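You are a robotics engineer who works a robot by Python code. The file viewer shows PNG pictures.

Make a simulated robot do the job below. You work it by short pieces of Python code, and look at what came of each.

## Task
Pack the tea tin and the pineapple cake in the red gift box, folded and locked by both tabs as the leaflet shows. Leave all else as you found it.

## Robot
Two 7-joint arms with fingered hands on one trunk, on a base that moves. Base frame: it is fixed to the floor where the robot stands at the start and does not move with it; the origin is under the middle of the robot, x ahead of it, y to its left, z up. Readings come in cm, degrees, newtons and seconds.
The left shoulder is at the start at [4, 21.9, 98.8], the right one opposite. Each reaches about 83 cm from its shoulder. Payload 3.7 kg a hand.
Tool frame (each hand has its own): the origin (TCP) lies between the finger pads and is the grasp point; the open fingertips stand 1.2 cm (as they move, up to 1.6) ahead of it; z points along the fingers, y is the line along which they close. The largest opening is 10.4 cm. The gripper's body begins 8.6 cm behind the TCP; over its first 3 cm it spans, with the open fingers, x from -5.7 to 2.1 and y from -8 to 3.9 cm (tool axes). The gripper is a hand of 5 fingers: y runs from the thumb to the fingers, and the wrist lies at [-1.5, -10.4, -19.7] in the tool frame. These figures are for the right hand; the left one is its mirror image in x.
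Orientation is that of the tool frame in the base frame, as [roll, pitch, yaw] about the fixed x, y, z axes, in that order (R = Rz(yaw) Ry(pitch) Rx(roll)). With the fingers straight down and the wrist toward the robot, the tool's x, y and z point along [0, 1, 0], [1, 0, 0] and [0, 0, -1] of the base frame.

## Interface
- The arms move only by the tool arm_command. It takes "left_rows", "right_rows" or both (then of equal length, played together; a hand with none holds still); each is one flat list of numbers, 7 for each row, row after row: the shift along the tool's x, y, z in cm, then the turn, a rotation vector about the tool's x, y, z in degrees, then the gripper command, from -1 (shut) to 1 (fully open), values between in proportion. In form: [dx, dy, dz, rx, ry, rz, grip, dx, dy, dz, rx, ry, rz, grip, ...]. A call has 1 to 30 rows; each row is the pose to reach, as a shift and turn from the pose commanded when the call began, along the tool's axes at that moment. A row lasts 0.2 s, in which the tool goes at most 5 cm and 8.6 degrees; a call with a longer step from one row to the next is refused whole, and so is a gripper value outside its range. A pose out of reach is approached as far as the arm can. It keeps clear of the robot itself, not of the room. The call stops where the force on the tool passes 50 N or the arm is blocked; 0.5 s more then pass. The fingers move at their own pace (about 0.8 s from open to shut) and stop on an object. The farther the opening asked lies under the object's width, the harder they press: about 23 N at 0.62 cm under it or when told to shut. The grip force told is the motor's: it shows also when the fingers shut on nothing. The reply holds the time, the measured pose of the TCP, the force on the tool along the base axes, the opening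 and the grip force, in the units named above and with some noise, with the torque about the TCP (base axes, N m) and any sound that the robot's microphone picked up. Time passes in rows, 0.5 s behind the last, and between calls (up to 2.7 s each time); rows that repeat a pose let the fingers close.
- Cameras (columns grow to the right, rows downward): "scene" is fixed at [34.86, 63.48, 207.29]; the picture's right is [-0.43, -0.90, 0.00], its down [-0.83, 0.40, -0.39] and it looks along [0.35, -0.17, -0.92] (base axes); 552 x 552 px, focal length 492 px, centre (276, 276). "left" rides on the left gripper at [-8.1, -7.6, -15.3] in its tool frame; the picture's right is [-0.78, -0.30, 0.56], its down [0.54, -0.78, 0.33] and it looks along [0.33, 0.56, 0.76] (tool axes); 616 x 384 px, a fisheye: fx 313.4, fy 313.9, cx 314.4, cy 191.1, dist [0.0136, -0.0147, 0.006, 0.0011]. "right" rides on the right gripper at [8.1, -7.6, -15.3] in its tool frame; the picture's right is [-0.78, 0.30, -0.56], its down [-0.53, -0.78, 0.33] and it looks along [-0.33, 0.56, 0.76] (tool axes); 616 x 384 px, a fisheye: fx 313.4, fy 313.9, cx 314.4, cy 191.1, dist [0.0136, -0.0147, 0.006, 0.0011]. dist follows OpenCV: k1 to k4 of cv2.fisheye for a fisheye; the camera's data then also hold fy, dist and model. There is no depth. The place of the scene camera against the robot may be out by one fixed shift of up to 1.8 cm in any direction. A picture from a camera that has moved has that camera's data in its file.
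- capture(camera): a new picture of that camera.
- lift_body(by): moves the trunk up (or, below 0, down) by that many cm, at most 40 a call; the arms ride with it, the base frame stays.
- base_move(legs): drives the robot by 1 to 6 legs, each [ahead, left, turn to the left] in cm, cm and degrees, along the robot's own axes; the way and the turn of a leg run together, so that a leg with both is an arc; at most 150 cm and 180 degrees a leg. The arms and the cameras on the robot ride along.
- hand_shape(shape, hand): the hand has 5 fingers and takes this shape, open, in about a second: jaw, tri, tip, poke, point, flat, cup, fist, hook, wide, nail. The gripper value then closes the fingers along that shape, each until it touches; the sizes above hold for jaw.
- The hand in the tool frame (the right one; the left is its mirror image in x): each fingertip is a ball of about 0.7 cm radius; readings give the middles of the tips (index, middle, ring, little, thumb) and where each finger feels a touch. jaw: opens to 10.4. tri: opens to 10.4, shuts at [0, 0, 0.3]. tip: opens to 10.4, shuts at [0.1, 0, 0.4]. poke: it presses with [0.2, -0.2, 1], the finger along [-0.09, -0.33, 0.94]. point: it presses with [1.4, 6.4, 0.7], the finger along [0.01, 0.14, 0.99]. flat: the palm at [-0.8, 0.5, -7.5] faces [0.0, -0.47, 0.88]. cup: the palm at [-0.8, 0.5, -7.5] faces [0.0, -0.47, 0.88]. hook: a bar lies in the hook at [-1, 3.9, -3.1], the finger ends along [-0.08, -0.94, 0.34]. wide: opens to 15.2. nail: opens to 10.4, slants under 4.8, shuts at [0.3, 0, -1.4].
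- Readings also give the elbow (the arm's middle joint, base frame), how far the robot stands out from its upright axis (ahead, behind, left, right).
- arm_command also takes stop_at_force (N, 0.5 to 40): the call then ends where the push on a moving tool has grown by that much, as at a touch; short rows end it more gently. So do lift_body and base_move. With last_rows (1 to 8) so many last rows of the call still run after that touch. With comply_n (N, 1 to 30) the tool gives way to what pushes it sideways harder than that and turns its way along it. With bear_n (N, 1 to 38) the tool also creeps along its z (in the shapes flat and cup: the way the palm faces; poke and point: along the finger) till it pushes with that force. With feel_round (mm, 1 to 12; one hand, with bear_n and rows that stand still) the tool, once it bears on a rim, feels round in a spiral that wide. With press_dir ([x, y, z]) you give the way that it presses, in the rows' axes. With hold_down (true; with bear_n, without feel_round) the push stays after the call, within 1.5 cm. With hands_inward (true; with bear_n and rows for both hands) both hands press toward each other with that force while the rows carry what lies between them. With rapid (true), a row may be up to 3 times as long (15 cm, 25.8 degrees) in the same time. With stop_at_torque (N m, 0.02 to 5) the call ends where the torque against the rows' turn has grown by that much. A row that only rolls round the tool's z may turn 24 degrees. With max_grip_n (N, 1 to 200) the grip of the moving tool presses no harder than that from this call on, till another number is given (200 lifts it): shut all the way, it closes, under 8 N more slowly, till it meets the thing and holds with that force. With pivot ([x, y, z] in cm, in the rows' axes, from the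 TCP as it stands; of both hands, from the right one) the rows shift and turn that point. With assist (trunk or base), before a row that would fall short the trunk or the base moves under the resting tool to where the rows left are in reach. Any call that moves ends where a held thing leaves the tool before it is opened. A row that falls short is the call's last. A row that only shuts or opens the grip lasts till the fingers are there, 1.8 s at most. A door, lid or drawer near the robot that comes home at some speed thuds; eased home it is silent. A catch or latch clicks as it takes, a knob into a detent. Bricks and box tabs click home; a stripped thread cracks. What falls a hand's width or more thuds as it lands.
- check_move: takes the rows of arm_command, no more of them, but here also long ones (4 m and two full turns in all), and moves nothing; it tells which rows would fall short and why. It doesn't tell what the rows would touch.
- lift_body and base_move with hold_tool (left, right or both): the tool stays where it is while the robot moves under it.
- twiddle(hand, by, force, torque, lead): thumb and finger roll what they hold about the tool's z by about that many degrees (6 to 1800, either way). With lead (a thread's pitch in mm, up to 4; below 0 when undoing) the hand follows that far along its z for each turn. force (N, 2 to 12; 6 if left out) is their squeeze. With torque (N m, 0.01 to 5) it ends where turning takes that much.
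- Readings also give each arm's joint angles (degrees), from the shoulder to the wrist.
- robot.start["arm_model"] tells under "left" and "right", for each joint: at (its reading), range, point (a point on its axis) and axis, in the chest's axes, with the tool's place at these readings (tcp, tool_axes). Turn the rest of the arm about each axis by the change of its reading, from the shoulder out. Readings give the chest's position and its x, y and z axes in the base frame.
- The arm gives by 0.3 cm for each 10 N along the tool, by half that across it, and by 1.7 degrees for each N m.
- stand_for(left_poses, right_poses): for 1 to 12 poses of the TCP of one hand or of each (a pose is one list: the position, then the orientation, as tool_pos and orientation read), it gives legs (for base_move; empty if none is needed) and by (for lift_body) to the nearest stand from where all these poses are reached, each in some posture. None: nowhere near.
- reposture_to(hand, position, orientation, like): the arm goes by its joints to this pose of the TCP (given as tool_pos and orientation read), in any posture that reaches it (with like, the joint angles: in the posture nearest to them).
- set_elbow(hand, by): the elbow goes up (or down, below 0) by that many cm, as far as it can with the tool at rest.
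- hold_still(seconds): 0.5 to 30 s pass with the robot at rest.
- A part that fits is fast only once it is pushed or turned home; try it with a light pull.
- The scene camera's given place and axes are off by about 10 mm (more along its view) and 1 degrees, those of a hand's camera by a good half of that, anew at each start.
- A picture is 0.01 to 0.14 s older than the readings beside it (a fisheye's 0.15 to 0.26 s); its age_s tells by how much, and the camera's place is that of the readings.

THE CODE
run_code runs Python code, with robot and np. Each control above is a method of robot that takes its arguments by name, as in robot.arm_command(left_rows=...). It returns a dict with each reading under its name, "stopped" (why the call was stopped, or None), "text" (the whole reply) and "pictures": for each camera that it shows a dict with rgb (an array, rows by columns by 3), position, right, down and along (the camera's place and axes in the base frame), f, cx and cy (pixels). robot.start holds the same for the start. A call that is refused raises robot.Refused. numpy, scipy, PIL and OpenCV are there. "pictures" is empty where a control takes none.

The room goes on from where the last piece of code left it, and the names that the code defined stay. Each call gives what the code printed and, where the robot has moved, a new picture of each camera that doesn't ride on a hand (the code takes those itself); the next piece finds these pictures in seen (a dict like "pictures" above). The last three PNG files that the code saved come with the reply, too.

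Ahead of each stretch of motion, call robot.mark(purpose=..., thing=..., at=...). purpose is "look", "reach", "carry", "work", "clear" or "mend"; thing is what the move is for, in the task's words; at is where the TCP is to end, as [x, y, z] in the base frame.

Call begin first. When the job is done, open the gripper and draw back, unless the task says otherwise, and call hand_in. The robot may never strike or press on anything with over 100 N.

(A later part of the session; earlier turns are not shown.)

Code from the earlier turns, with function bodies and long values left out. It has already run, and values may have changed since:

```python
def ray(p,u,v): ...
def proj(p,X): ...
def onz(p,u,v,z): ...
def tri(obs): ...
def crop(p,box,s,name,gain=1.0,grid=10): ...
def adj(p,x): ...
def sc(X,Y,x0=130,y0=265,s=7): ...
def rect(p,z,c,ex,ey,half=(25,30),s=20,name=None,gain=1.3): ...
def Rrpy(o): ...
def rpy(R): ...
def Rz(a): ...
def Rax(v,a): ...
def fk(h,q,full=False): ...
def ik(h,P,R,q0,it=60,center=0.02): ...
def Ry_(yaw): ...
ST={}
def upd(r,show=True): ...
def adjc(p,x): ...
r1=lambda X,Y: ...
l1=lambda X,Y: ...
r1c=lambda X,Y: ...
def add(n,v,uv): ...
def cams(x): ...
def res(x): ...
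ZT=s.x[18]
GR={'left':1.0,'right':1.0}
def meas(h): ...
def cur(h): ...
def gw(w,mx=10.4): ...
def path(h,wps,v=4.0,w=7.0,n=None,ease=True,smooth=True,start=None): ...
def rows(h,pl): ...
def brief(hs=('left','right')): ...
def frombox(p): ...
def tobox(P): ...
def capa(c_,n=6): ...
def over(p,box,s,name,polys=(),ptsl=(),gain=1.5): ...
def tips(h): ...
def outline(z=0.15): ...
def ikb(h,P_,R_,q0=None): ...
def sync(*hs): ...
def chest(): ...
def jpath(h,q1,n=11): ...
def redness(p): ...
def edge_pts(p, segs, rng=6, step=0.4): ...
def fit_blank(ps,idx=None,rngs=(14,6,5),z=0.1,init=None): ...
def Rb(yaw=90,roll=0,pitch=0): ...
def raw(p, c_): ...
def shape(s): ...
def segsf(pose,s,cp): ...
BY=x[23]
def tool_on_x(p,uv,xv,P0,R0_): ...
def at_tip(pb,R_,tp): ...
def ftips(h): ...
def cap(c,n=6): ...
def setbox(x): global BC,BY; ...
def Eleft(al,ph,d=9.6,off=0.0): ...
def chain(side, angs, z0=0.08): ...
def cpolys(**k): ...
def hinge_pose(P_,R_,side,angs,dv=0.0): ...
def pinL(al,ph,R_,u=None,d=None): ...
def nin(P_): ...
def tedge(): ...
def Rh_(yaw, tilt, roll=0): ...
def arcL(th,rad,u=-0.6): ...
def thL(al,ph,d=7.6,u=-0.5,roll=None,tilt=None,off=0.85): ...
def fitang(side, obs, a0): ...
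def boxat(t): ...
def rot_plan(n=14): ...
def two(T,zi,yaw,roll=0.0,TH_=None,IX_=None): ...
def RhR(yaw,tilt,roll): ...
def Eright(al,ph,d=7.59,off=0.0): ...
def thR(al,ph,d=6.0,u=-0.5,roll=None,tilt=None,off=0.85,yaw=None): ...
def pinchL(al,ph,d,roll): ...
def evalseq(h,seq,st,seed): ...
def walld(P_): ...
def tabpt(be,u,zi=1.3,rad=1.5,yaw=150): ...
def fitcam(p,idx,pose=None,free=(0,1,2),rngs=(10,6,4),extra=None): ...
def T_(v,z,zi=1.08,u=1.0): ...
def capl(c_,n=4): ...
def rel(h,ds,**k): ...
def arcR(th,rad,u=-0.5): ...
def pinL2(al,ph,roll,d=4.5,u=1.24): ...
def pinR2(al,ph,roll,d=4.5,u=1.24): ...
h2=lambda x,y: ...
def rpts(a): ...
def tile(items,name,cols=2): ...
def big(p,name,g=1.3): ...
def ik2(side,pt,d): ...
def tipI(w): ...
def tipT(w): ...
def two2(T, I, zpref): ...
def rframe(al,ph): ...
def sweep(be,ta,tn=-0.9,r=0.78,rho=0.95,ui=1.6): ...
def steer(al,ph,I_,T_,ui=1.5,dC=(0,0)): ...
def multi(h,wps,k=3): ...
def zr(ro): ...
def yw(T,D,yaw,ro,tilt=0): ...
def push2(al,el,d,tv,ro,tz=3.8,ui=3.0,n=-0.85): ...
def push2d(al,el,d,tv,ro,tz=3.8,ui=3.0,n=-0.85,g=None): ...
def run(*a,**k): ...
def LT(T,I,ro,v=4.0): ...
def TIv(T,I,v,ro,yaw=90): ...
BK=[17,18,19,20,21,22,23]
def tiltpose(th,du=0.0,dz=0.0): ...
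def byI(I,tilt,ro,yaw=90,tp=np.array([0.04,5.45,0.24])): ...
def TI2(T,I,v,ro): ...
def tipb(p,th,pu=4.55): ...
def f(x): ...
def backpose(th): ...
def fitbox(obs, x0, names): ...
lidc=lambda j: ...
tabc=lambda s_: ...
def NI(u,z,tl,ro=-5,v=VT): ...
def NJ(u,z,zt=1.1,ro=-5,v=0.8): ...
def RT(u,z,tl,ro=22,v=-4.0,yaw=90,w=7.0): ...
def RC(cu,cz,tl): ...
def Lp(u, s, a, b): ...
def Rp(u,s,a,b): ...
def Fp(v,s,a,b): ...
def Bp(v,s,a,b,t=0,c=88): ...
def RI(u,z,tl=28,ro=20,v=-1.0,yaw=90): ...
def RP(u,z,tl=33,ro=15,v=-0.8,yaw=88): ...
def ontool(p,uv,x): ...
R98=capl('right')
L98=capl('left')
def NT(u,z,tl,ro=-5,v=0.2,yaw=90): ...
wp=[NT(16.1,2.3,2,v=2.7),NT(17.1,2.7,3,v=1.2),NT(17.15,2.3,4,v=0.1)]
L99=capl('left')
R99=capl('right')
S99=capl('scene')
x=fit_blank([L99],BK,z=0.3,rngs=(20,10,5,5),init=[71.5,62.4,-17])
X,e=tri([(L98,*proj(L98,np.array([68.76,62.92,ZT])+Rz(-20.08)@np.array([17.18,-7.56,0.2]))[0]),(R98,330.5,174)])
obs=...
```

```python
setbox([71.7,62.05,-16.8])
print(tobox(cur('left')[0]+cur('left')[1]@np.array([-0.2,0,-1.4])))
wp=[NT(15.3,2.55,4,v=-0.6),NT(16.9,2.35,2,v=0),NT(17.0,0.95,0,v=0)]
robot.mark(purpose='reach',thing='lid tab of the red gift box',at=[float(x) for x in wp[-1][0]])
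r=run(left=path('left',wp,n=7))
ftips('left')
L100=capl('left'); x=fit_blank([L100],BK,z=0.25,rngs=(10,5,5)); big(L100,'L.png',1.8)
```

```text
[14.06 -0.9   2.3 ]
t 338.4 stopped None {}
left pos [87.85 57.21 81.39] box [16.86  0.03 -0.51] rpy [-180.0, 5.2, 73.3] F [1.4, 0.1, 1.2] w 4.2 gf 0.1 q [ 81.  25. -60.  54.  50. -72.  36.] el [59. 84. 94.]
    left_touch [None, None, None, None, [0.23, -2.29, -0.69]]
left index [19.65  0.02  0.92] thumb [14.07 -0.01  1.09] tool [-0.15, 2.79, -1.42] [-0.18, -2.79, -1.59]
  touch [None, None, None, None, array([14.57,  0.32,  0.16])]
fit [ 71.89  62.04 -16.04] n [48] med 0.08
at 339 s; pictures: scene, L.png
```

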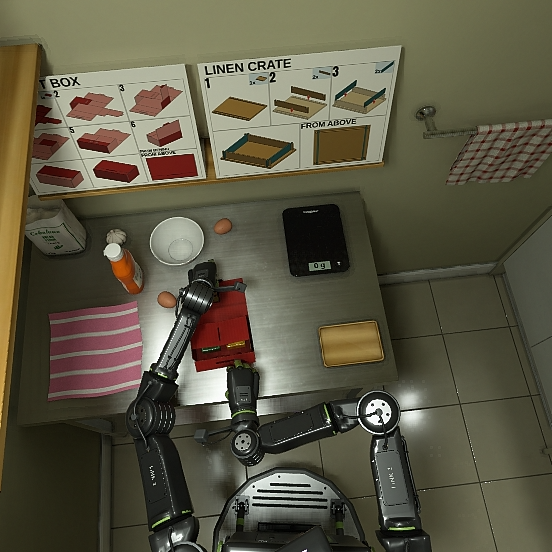

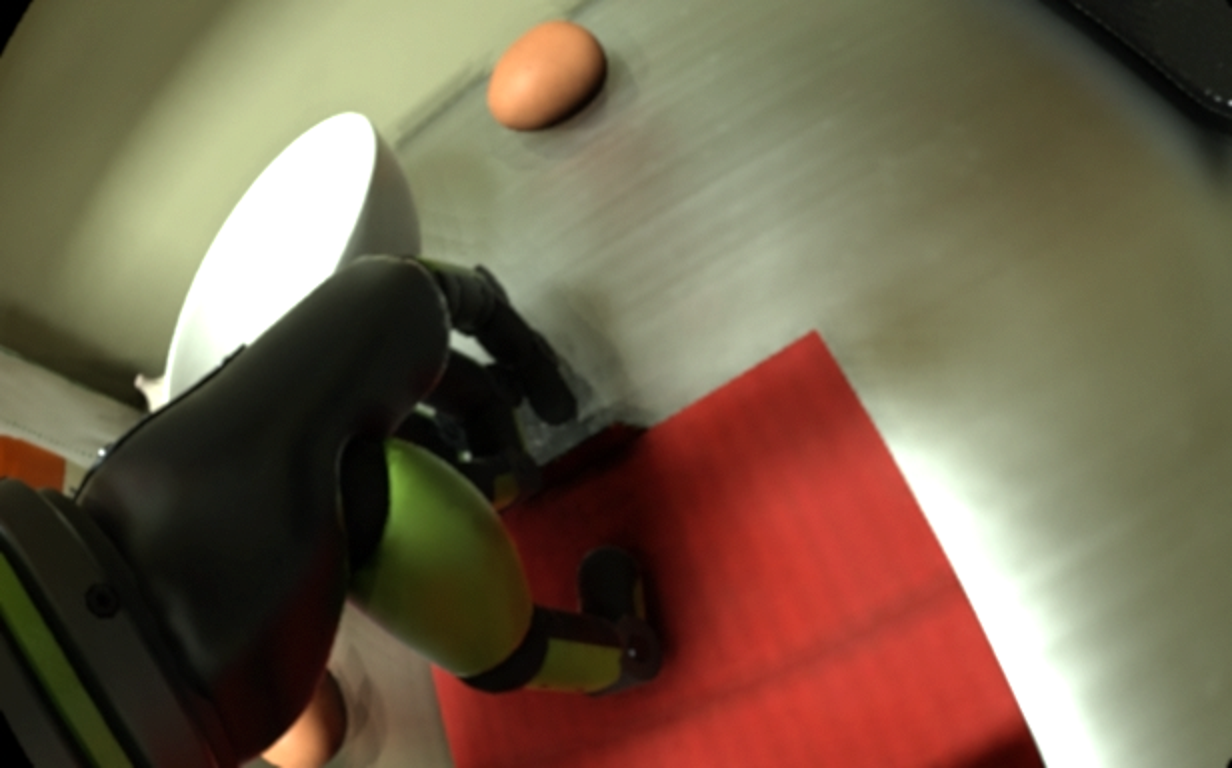

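```python
setbox([71.92,62.04,-16.0])
IXP=np.array([0.25,0.0,0.28])
c=tobox(cur('left')[0]+cur('left')[1]@np.array([-0.2,0,-1.4])); print(c)
pl=path('left',[NT(c[0],c[2]-0.15,2.5,v=c[1])],n=2)
wp=[RP(-8.5,3.6,v=-1.8),RP(-7.1,3.95,34,v=-2.9),RP(-5.3,4.3,36,v=-3.4)]
robot.mark(purpose='work',thing='front wall of the red gift box',at=[float(x) for x in wp[-1][0]])
pr=path('right',wp,n=9)
r=run(left=pl,right=pr)
ftips('right'); print(Rz(-BY)@np.array(ST['right_ft_force']))
R101=capl('right'); L101=capl('left'); x=fit_blank([L101],BK,z=0.25,rngs=(10,5,5))
over(R101,(110,90,400,320),5,'R2.png',cpolys(F=[90,84],L=[82,105.6]),tips('right'),1.8)
```

```text
[16.78 -0.29  0.95]
t 340.9 stopped None {}
left pos [87.89 57.24 81.43] box [16.67 -0.21 -0.47] rpy [177.8, 5.3, 73.8] F [-0.8, 1.5, 5.1] w 4.15 gf 0.0 q [ 80.  26. -60.  56.  48. -72.  39.] el [59. 85. 94.]
    left_touch [None, None, None, None, [0.22, -3.06, -0.8]]
right pos [65.58 60.02 86.26] box [-5.54 -3.69  4.36] rpy [144.4, -15.0, 72.0] F [-1.2, 0.5, -0.9] w 0.0 gf 0.0 q [  98.    2. -100.  106. -159.   85.  -64.] el [ 36.  35. 102.]
    right_touch [[0.6, 0.5, 0.41], None, None, None, None]
right index [-5.65 -3.41  4.29] thumb [-8.22 -3.8   7.57] tool [0.25, -0.18, 0.04] [0.63, -0.34, -4.12]
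  touch [array([-4.87, -3.12,  4.48]), None, None, None, None]
[-1.29  0.15 -0.9 ]
fit [ 71.89  61.96 -15.95] n [50] med 0.1
at 341 s; pictures: scene, R2.png
```

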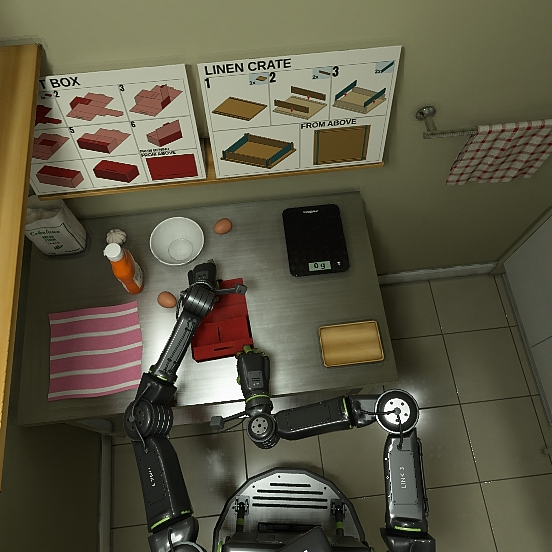

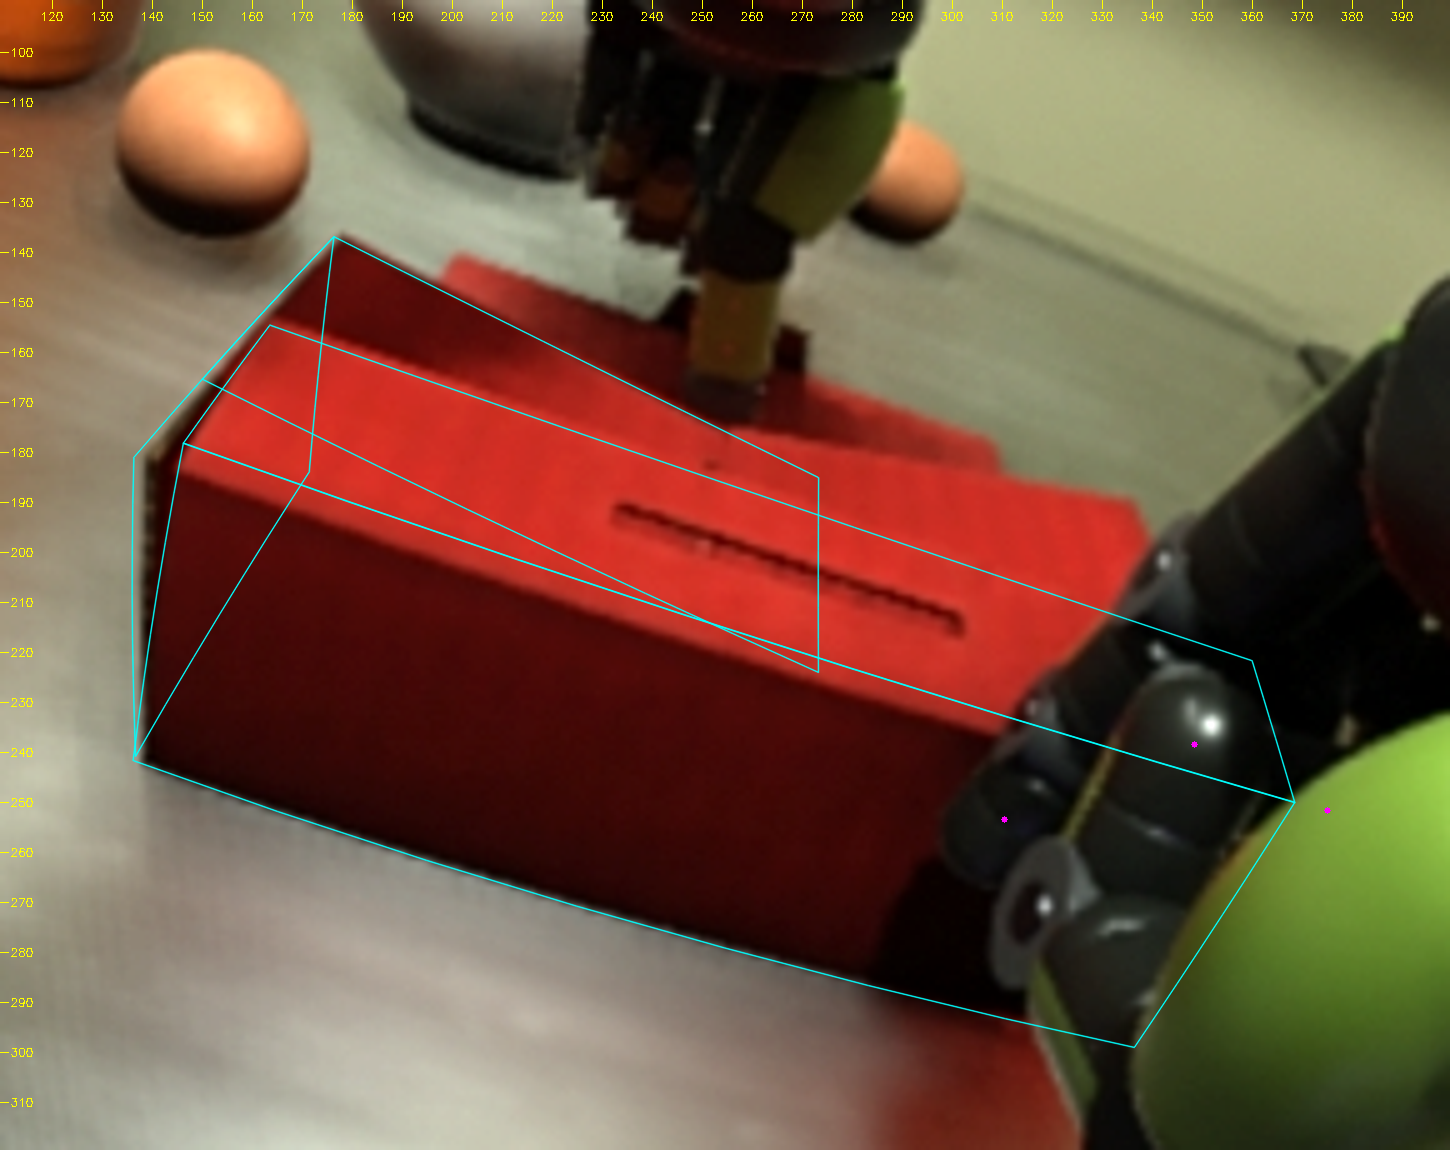

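```python
wp=[RP(-4.9,4.7,36,v=-3.4),RP(-4.8,5.35,36,v=-3.4),RP(-4.55,5.6,36,v=-3.4),RP(-4.15,5.55,36,v=-3.4)]
robot.mark(purpose='work',thing='front wall and lip of the red gift box',at=[float(x) for x in wp[-1][0]])
r=run(right=multi('right',wp,k=2))
ftips('right'); print(Rz(-BY)@np.array(ST['right_ft_force'])); brief(['left'])
R102=capl('right'); L102=capl('left'); x=fit_blank([L102],BK,z=0.25,rngs=(10,5,5))
over(R102,(110,90,400,320),5,'R2.png',cpolys(F=[90,90],L=[82,105.6]),tips('right'),1.8)
```

```text
t 343.0 stopped None {}
right pos [66.81 59.74 87.57] box [-4.28 -3.62  5.67] rpy [144.4, -15.0, 72.0] F [-1.3, 0.9, 0.5] w 0.0 gf 0.2 q [  99.    2.  -99.  103. -158.   83.  -66.] el [ 36.  35. 102.]
    right_touch [[0.56, 0.17, 0.34], None, None, None, None]
right index [-4.74 -3.26  5.44] thumb [-6.96 -3.73  8.88] tool [0.27, -0.57, -0.02] [0.63, -0.34, -4.12]
  touch [array([-3.92, -3.04,  5.64]), None, None, None, None]
[-1.5   0.51  0.5 ]
left pos [87.85 57.14 81.41] box [16.66 -0.32 -0.49] rpy [177.8, 5.3, 73.8] F [1.1, 2.1, 6.7] w 4.16 gf 0.2 q [ 80.  26. -60.  56.  48. -72.  39.] el [59. 85. 93.]
    left_touch [None, None, None, None, [0.09, -2.95, -0.71]]
fit [ 71.91  61.88 -15.85] n [50] med 0.11
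at 343 s; pictures: scene, R2.png
```

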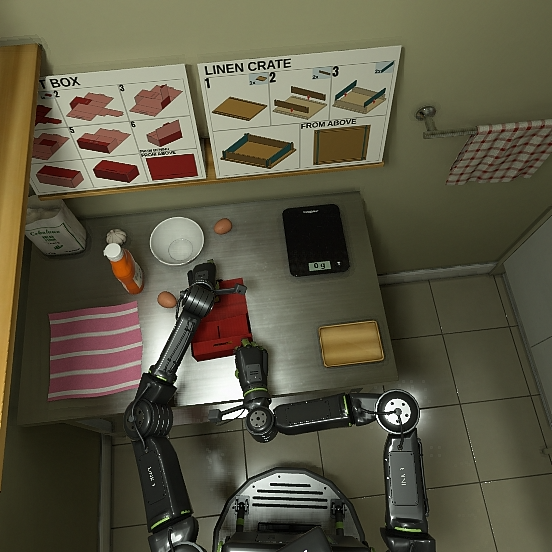

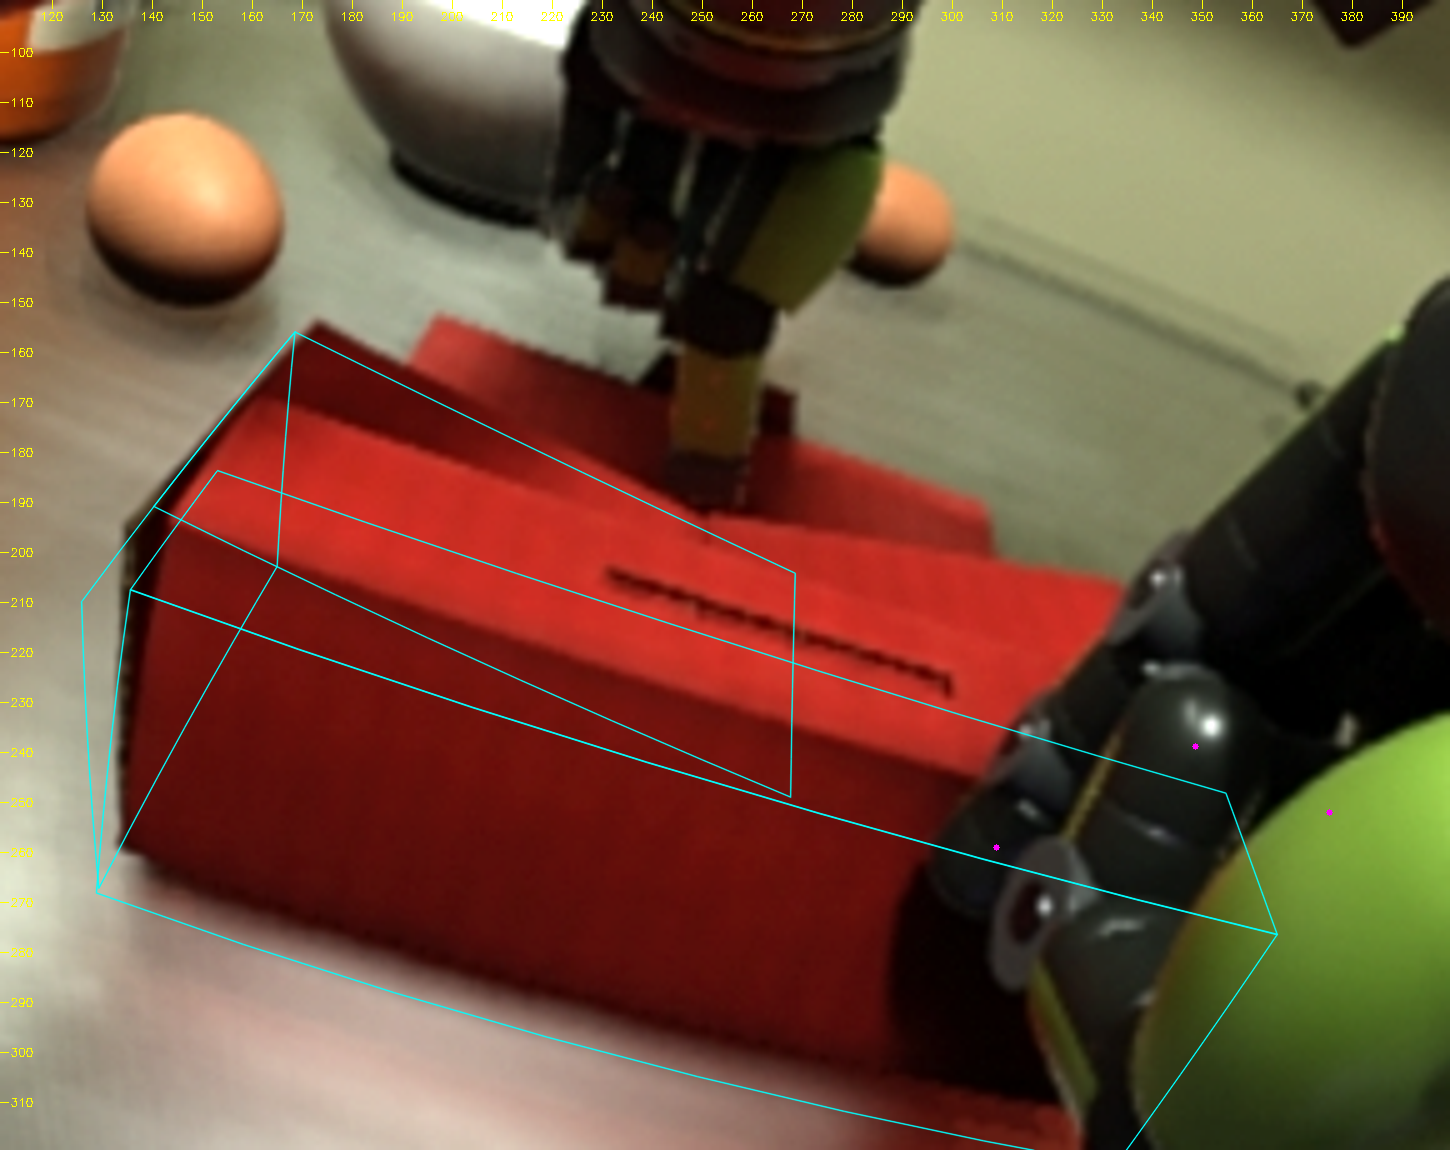

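```python
wp=[RP(-5.0,5.55,36,v=-3.4),RP(-5.3,5.7,36,v=-3.4)]
robot.mark(purpose='mend',thing='front wall and lip of the red gift box',at=[float(x) for x in wp[-1][0]])
r=run(right=multi('right',wp,k=2))
ftips('right'); print(Rz(-BY)@np.array(ST['right_ft_force']))
R103=capl('right'); L103=capl('left'); x=fit_blank([L103],BK,z=0.25,rngs=(10,5,5))
over(R103,(110,110,400,340),5,'R2.png',cpolys(F=[85,84],L=[82,105.6]),tips('right'),1.8)
```

```text
t 344.0 stopped None {}
right pos [65.77 59.88 87.83] box [-5.32 -3.77  5.93] rpy [144.4, -15.0, 72.0] F [-1.1, -0.2, 0.4] w 0.0 gf 0.2 q [  98.    2.  -98.  106. -159.   85.  -66.] el [ 36.  35. 102.]
    right_touch [[0.55, 0.2, 0.4], None, None, None, None]
right index [-5.71 -3.36  5.7 ] thumb [-8.   -3.89  9.14] tool [0.32, -0.52, 0.03] [0.63, -0.34, -4.12]
  touch [array([-4.9 , -3.2 ,  5.87]), None, None, None, None]
[-1.  -0.5  0.4]
fit [ 71.91  61.88 -15.85] n [49] med 0.11
at 344 s; pictures: scene, R2.png
```

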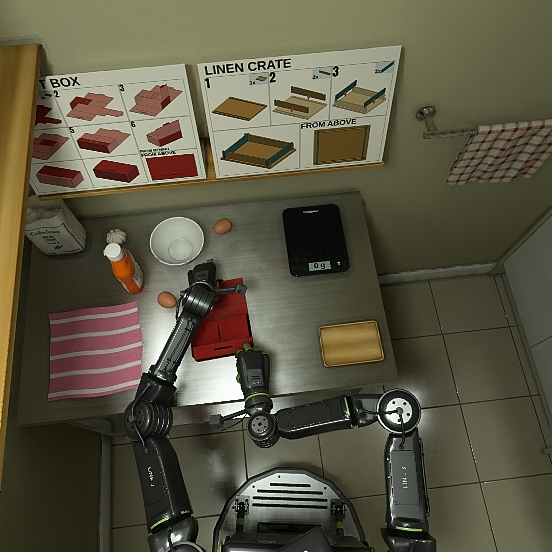

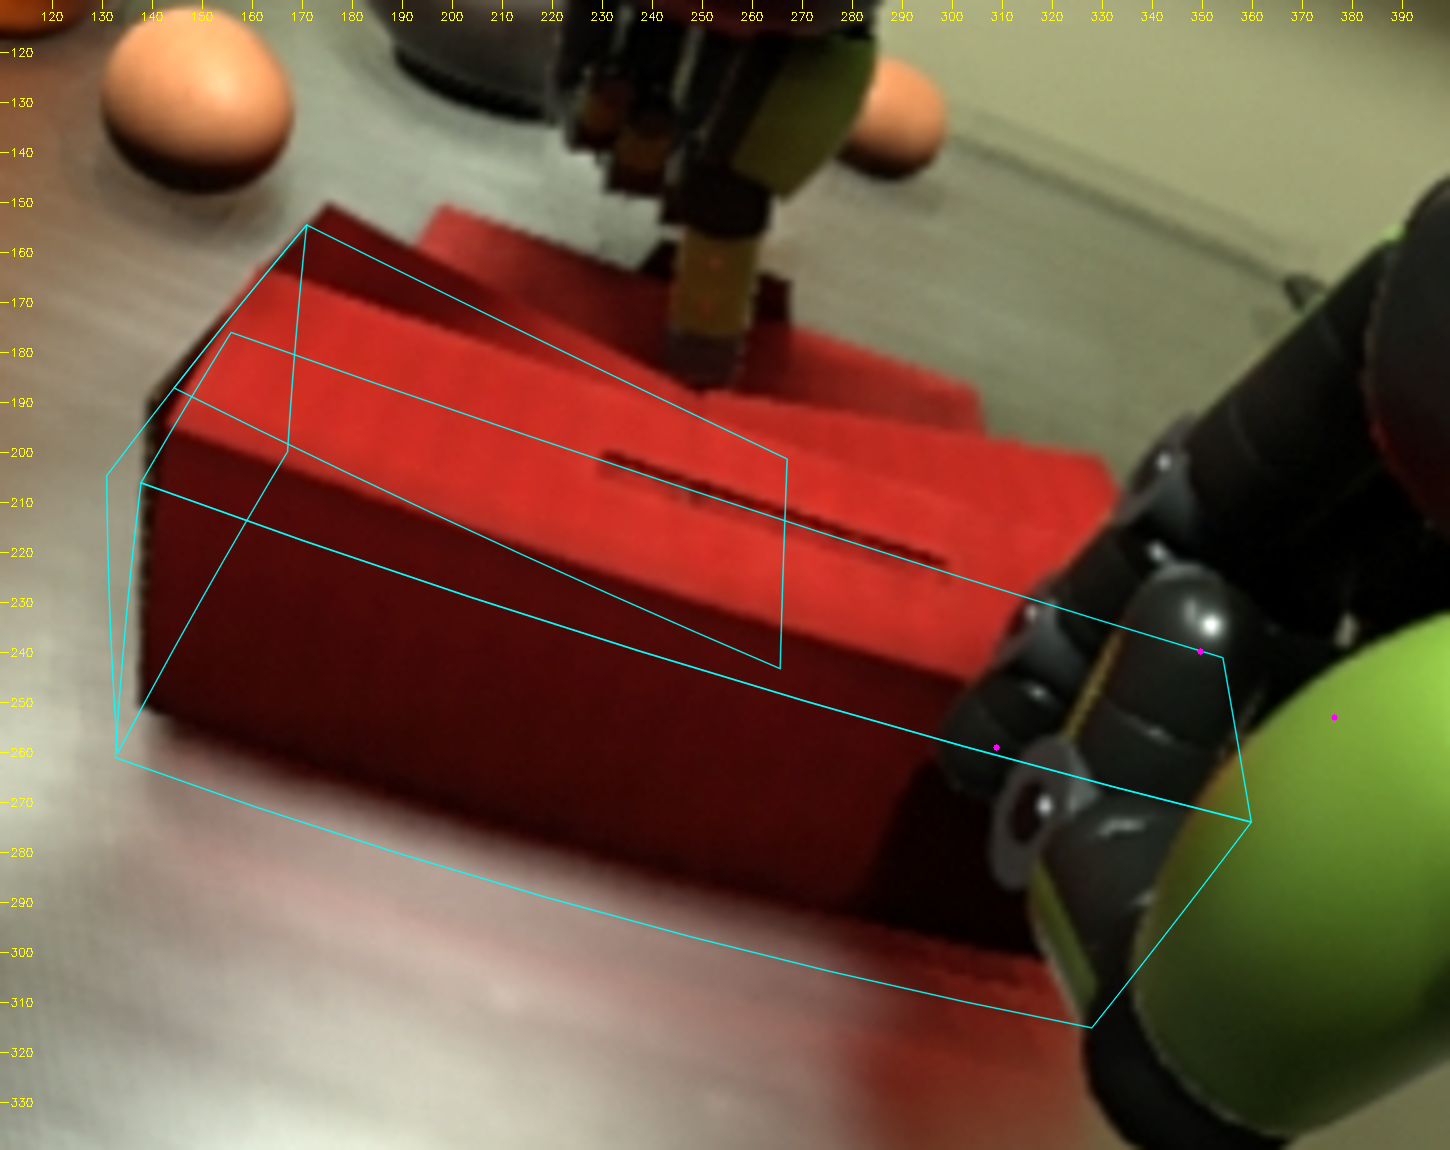

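```python
setbox([71.91,61.9,-15.85])
wp=[RP(-5.6,4.8,36,v=-3.4),RP(-7.3,4.3,34,16,v=-3.5),RP(-8.9,4.6,32,18,v=-3.7),RP(-8.3,6.6,29,20,v=-4.0),RP(-5.5,7.9,26,23,v=-4.4),RP(-1.6,7.3,23,26,v=-4.8),RP(-0.6,5.8,22,26,v=-4.8)]
pr=path('right',wp,n=16)
run(right=pr,check=True)
robot.mark(purpose='reach',thing='red gift box (pin it on the side flap)',at=[float(x) for x in wp[-1][0]])
r=run(right=pr)
ftips('right')
R104=capl('right'); L104=capl('left'); x=fit_blank([L104],BK,z=0.25,rngs=(10,5,5))
over(R104,(60,110,400,384),4,'R2.png',cpolys(F=[51,84],L=[82,105.6],R=[98,91]),tips('right'),1.8)
```

```text
CHECK 16 every row is in reach
right fingertips at the last pose, as now bent (base frame): [[69.7, 57.5, 87.8], [67.1, 55.2, 91.3], [66.0, 53.7, 91.1], [65.3, 52.6, 91.2], [67.9, 56.6, 91.5]]
t 347.8 stopped None {}
right pos [69.9  57.22 87.81] box [-0.66 -5.05  5.91] rpy [158.3, -26.0, 72.1] F [0.0, 0.5, 0.3] w 0.0 gf 0.0 q [  94.    9.  -90.   94. -144.   64.  -75.] el [ 34.  32. 100.]
right index [-0.61 -4.78  5.68] thumb [-2.53 -6.04  9.52] tool [0.14, -0.09, 0.32] [0.63, -0.34, -4.12]
fit [ 71.9   61.87 -15.88] n [50] med 0.1
at 348 s; pictures: scene, R2.png
```

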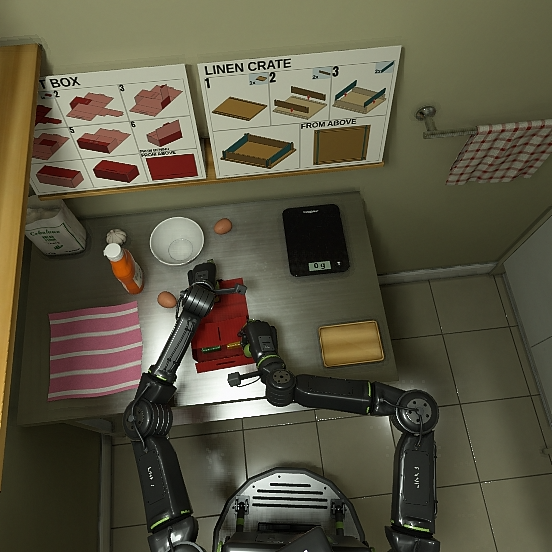

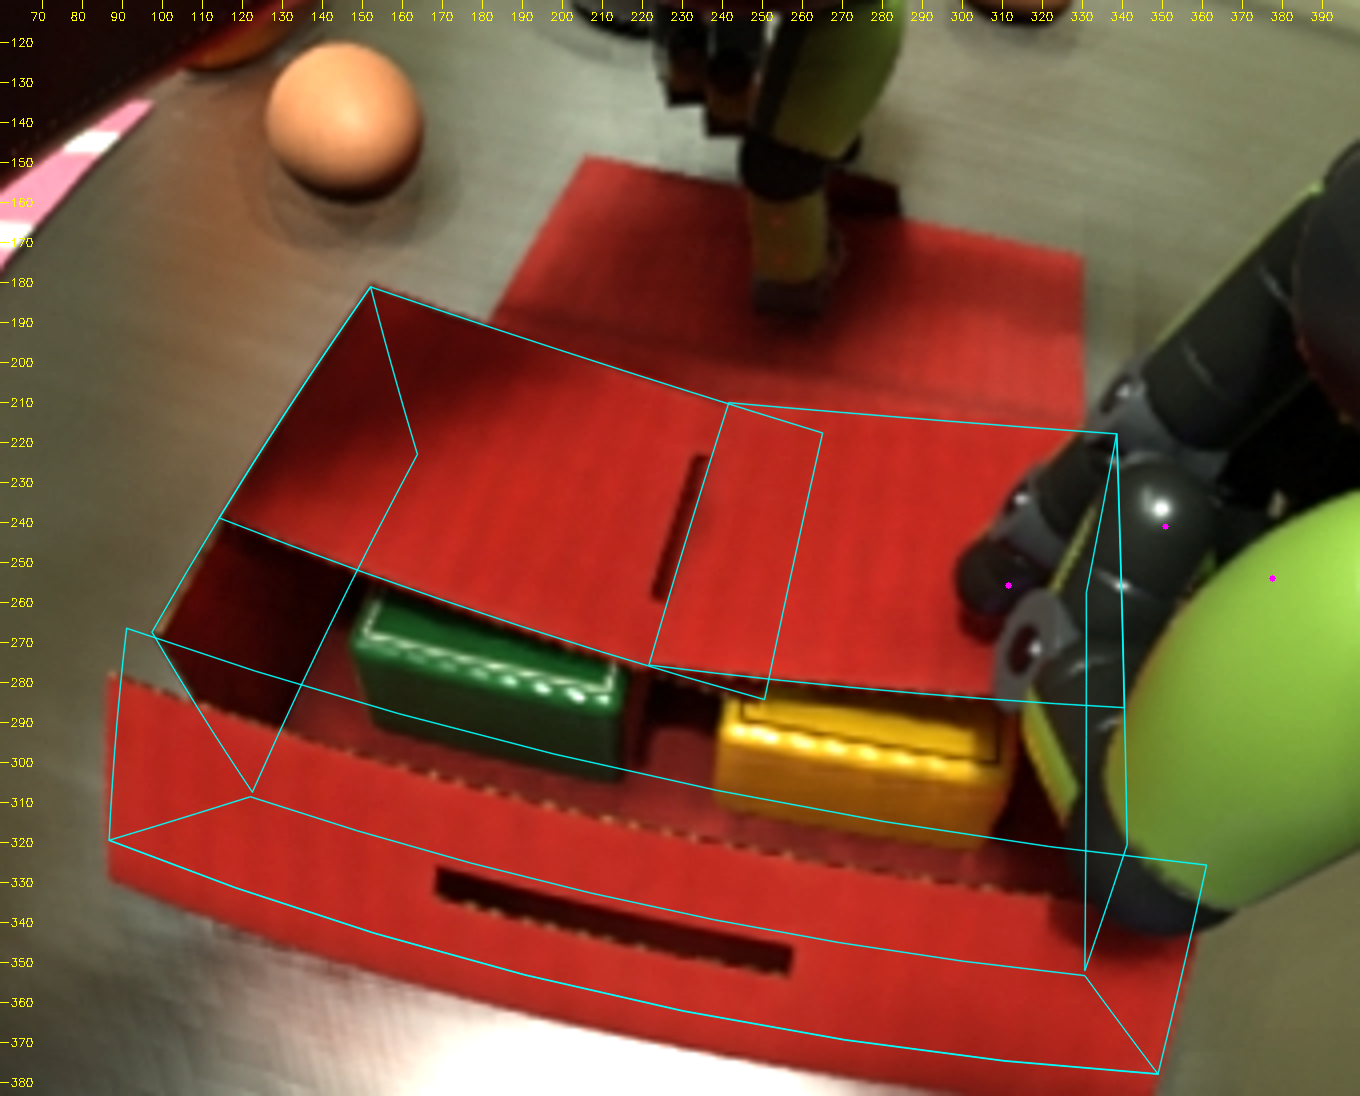

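```python
w=RP(-0.6,4.85,22,26,v=-4.8)
robot.mark(purpose='work',thing='red gift box (pin it), lid tab (pinch it)',at=[float(x) for x in NT(17.05,1.35,3,v=0)[0]])
pr=path('right',[w],n=3)
pl=[(cur('left')[0],cur('left')[1],GR['left'])]*2+path('left',[NT(17.05,1.4,2,-7,v=0)],n=2)
pl+=[(pl[-1][0],pl[-1][1],-1.0)]*5
r=run(left=pl,right=pr,max_grip_n=10)
ftips('right'); ftips('left')
R105=capl('right'); L105=capl('left')
tile([(L105,(240,170,380,310),6,3.0),(R105,(200,100,340,240),6,2.5)],'T.png')
```

```text
t 352.7 stopped None {}
left pos [88.39 57.28 81.89] box [17.12  0.06 -0.01] rpy [178.1, 7.2, 73.9] F [4.1, 0.6, -0.4] w 0.09 gf 10.2 q [ 80.  26. -59.  55.  49. -70.  38.] el [59. 85. 94.]
    left_mean force [2.26, -0.52, 0.06]
    left_touch [[-0.14, 0.41, -1.02], None, None, None, [-0.19, 0.31, -1.43]]
right pos [69.91 57.17 87.49] box [-0.63 -5.1   5.59] rpy [158.0, -26.1, 72.2] F [-1.0, 1.4, 8.5] w 0.0 gf 0.0 q [  94.   10.  -90.   95. -146.   64.  -74.] el [ 34.  31. 100.]
    right_mean force [-0.88, 0.97, 8.86]
    right_touch [[-0.28, 0.34, 1.04], None, None, None, None]
right index [-0.47 -4.8   5.4 ] thumb [-2.53 -6.09  9.18] tool [0.19, 0.03, 0.34] [0.63, -0.34, -4.12]
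  touch [array([ 0.08, -5.  ,  4.72]), None, None, None, None]
left index [17.95 -0.14  1.48] thumb [16.6  -0.01  1.81] tool [-0.38, 0.88, -1.42] [-0.3, -0.46, -1.81]
  touch [array([17.49,  0.05,  1.03]), None, None, None, array([17.38,  0.05,  1.44])]
at 353 s; pictures: scene, t.png, T.png
```

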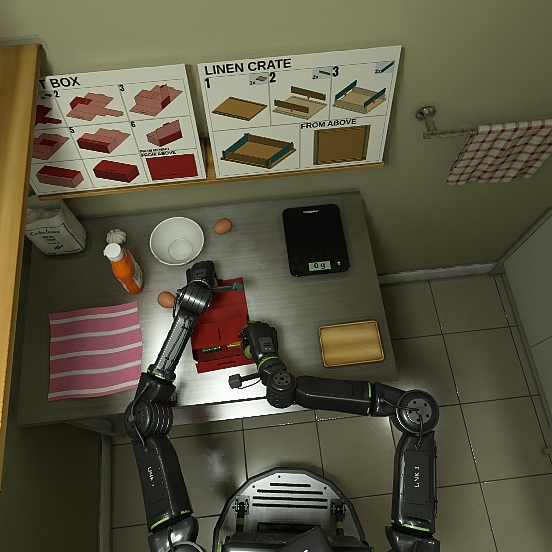

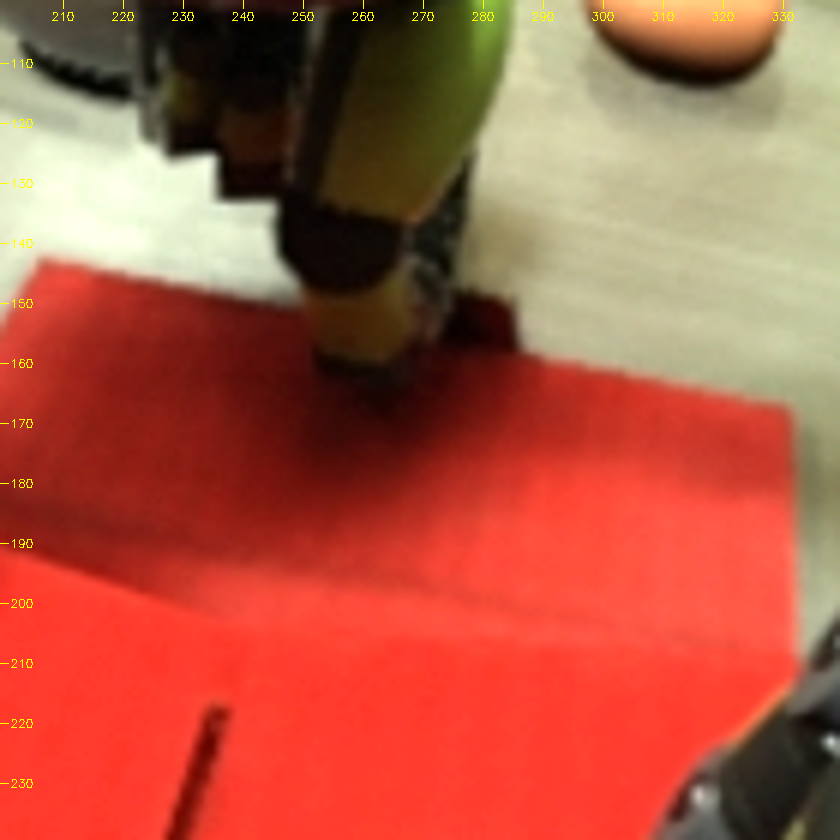

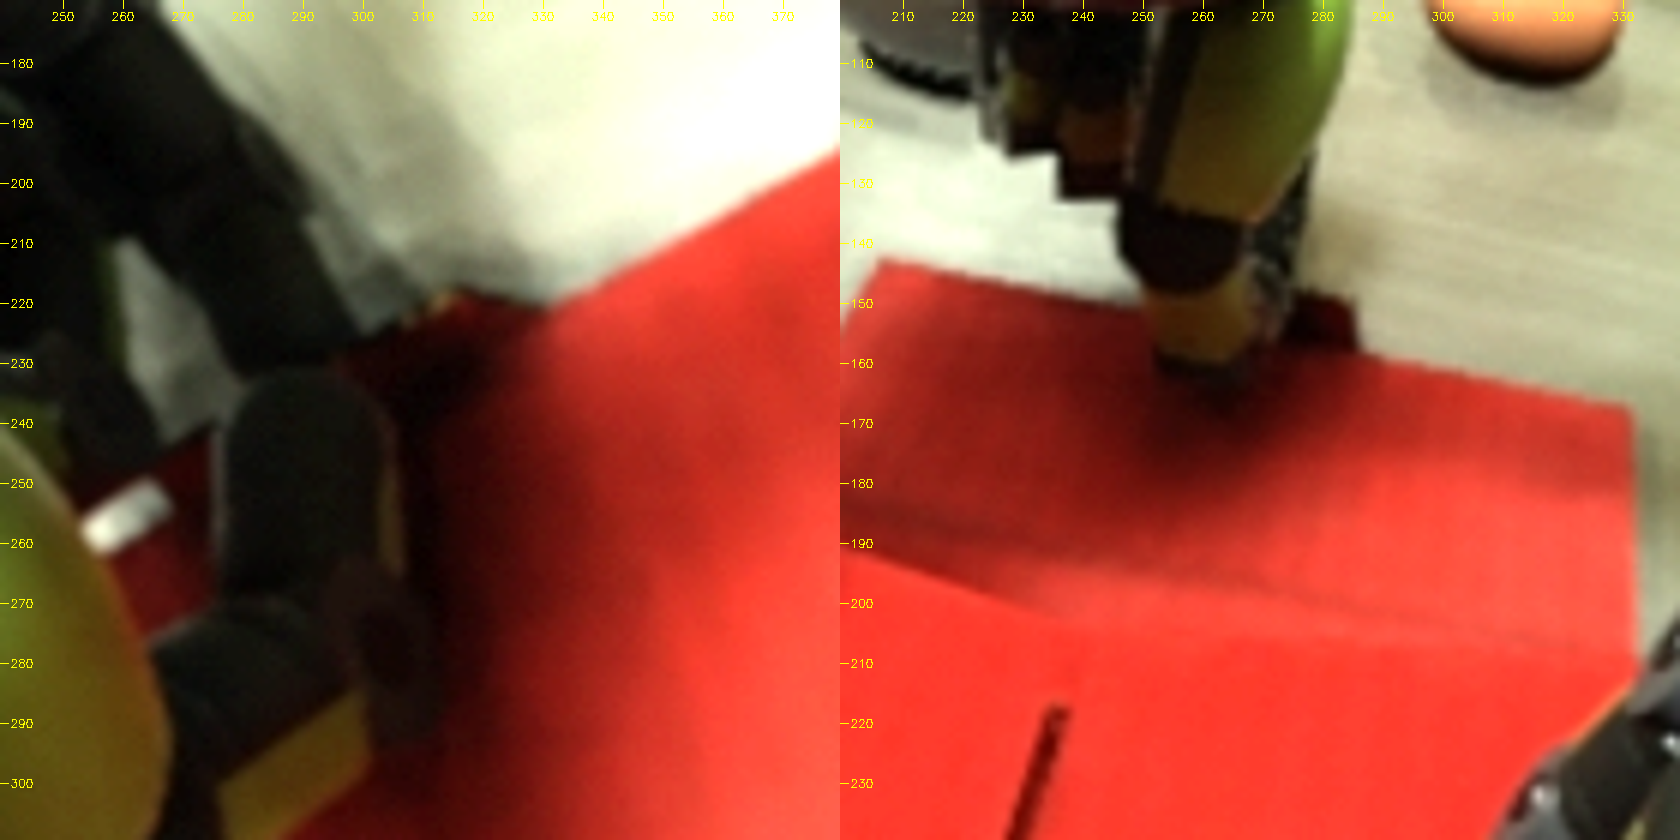

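```python
def tabang(p,rt,tp,dv=0.4,z=0.3,phi=0):
    root=tobox(onz(p,*rt,ZT+z)); best=min(range(40,180),key=lambda a:np.linalg.norm(proj(p,frombox(root+np.array([1.24*np.cos(np.radians(a)),dv,1.24*np.sin(np.radians(a))])))[0]-tp))
    print('root',root,'abs angle',best,'res',(proj(p,frombox(root+np.array([1.24*np.cos(np.radians(best)),dv,1.24*np.sin(np.radians(best))])))[0]-tp).round(1))
tabang(L105,(331,221),(316,217))
for nm,a,b in [('tip',(316,217),(285,149.5)),('root',(331,221),(286,158))]:
    X,e=tri([(L105,*a),(R105,*b)]); print(nm,tobox(X),e)
x=fit_blank([L105],BK,z=0.25,rngs=(10,5,5))
crop(L105,(280,195,350,245),14,'C.png',5.0)
```

```text
root [17.17 -2.22  0.3 ] abs angle 93 res [-0.9  0.5]
tip [17.07 -1.78  1.73] [0.15, 0.15]
root [17.07 -2.12  0.63] [0.19, 0.19]
fit [ 71.87  61.82 -15.7 ] n [47] med 0.11
at 353 s; pictures: C.png
```

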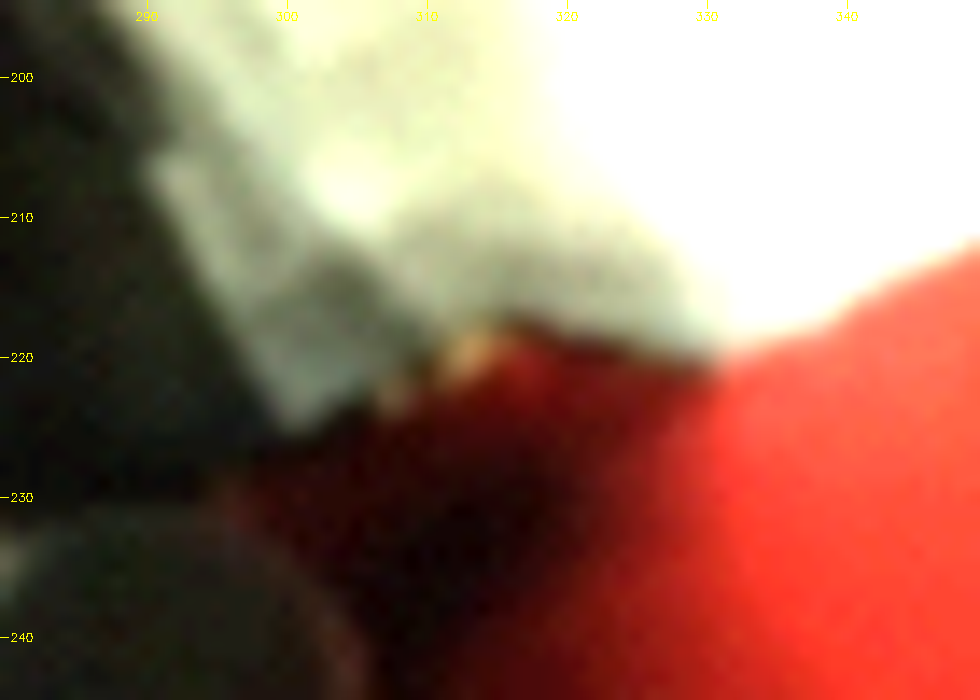

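```python
wp=[NT(16.75,3.15,12,-10,v=0),NT(16.12,4.87,22,-14,v=0)]
print([ikb('left',*w) for w in wp])
robot.mark(purpose='work',thing='lid and back wall of the red gift box',at=[float(x) for x in wp[-1][0]])
r=run(left=path('left',wp,n=7))
ftips('left'); brief(['right'])
R106=capl('right'); L106=capl('left')
big(R106,'R.png',1.6); big(L106,'L.png',2.0)
```

```text
[(array([ 78.,  32., -61.,  68.,  43., -64.,  50.]), np.float64(0.0), 51, array([59., 89., 93.])), (array([ 73.,  36., -58.,  79.,  32., -61.,  60.]), np.float64(0.0), 54, array([59., 91., 91.]))]
t 354.6 stopped None {}
left pos [87.88 57.29 85.49] box [16.62 -0.07  3.59] rpy [158.0, 14.0, 74.1] F [2.3, -0.9, 0.8] w 0.02 gf 9.7 q [ 73.  37. -58.  80.  32. -61.  60.] el [59. 91. 91.]
    left_touch [[0.04, 0.44, -0.99], None, None, None, [-0.07, 0.19, -1.22]]
left index [16.88  0.05  5.18] thumb [15.63 -0.14  4.94] tool [-0.27, 0.83, -1.36] [-0.39, -0.44, -1.57]
  touch [array([16.66,  0.23,  4.63]), None, None, None, array([16.34,  0.15,  4.77])]
right pos [69.79 57.24 87.36] box [-0.77 -5.06  5.46] rpy [157.9, -26.1, 72.2] F [-1.7, 1.0, 7.4] w 0.0 gf 0.0 q [  94.   10.  -90.   95. -146.   64.  -75.] el [ 33.  31. 100.]
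    right_touch [[-0.3, 0.25, 0.88], None, None, None, None]
at 355 s; pictures: scene, R.png, L.png
```

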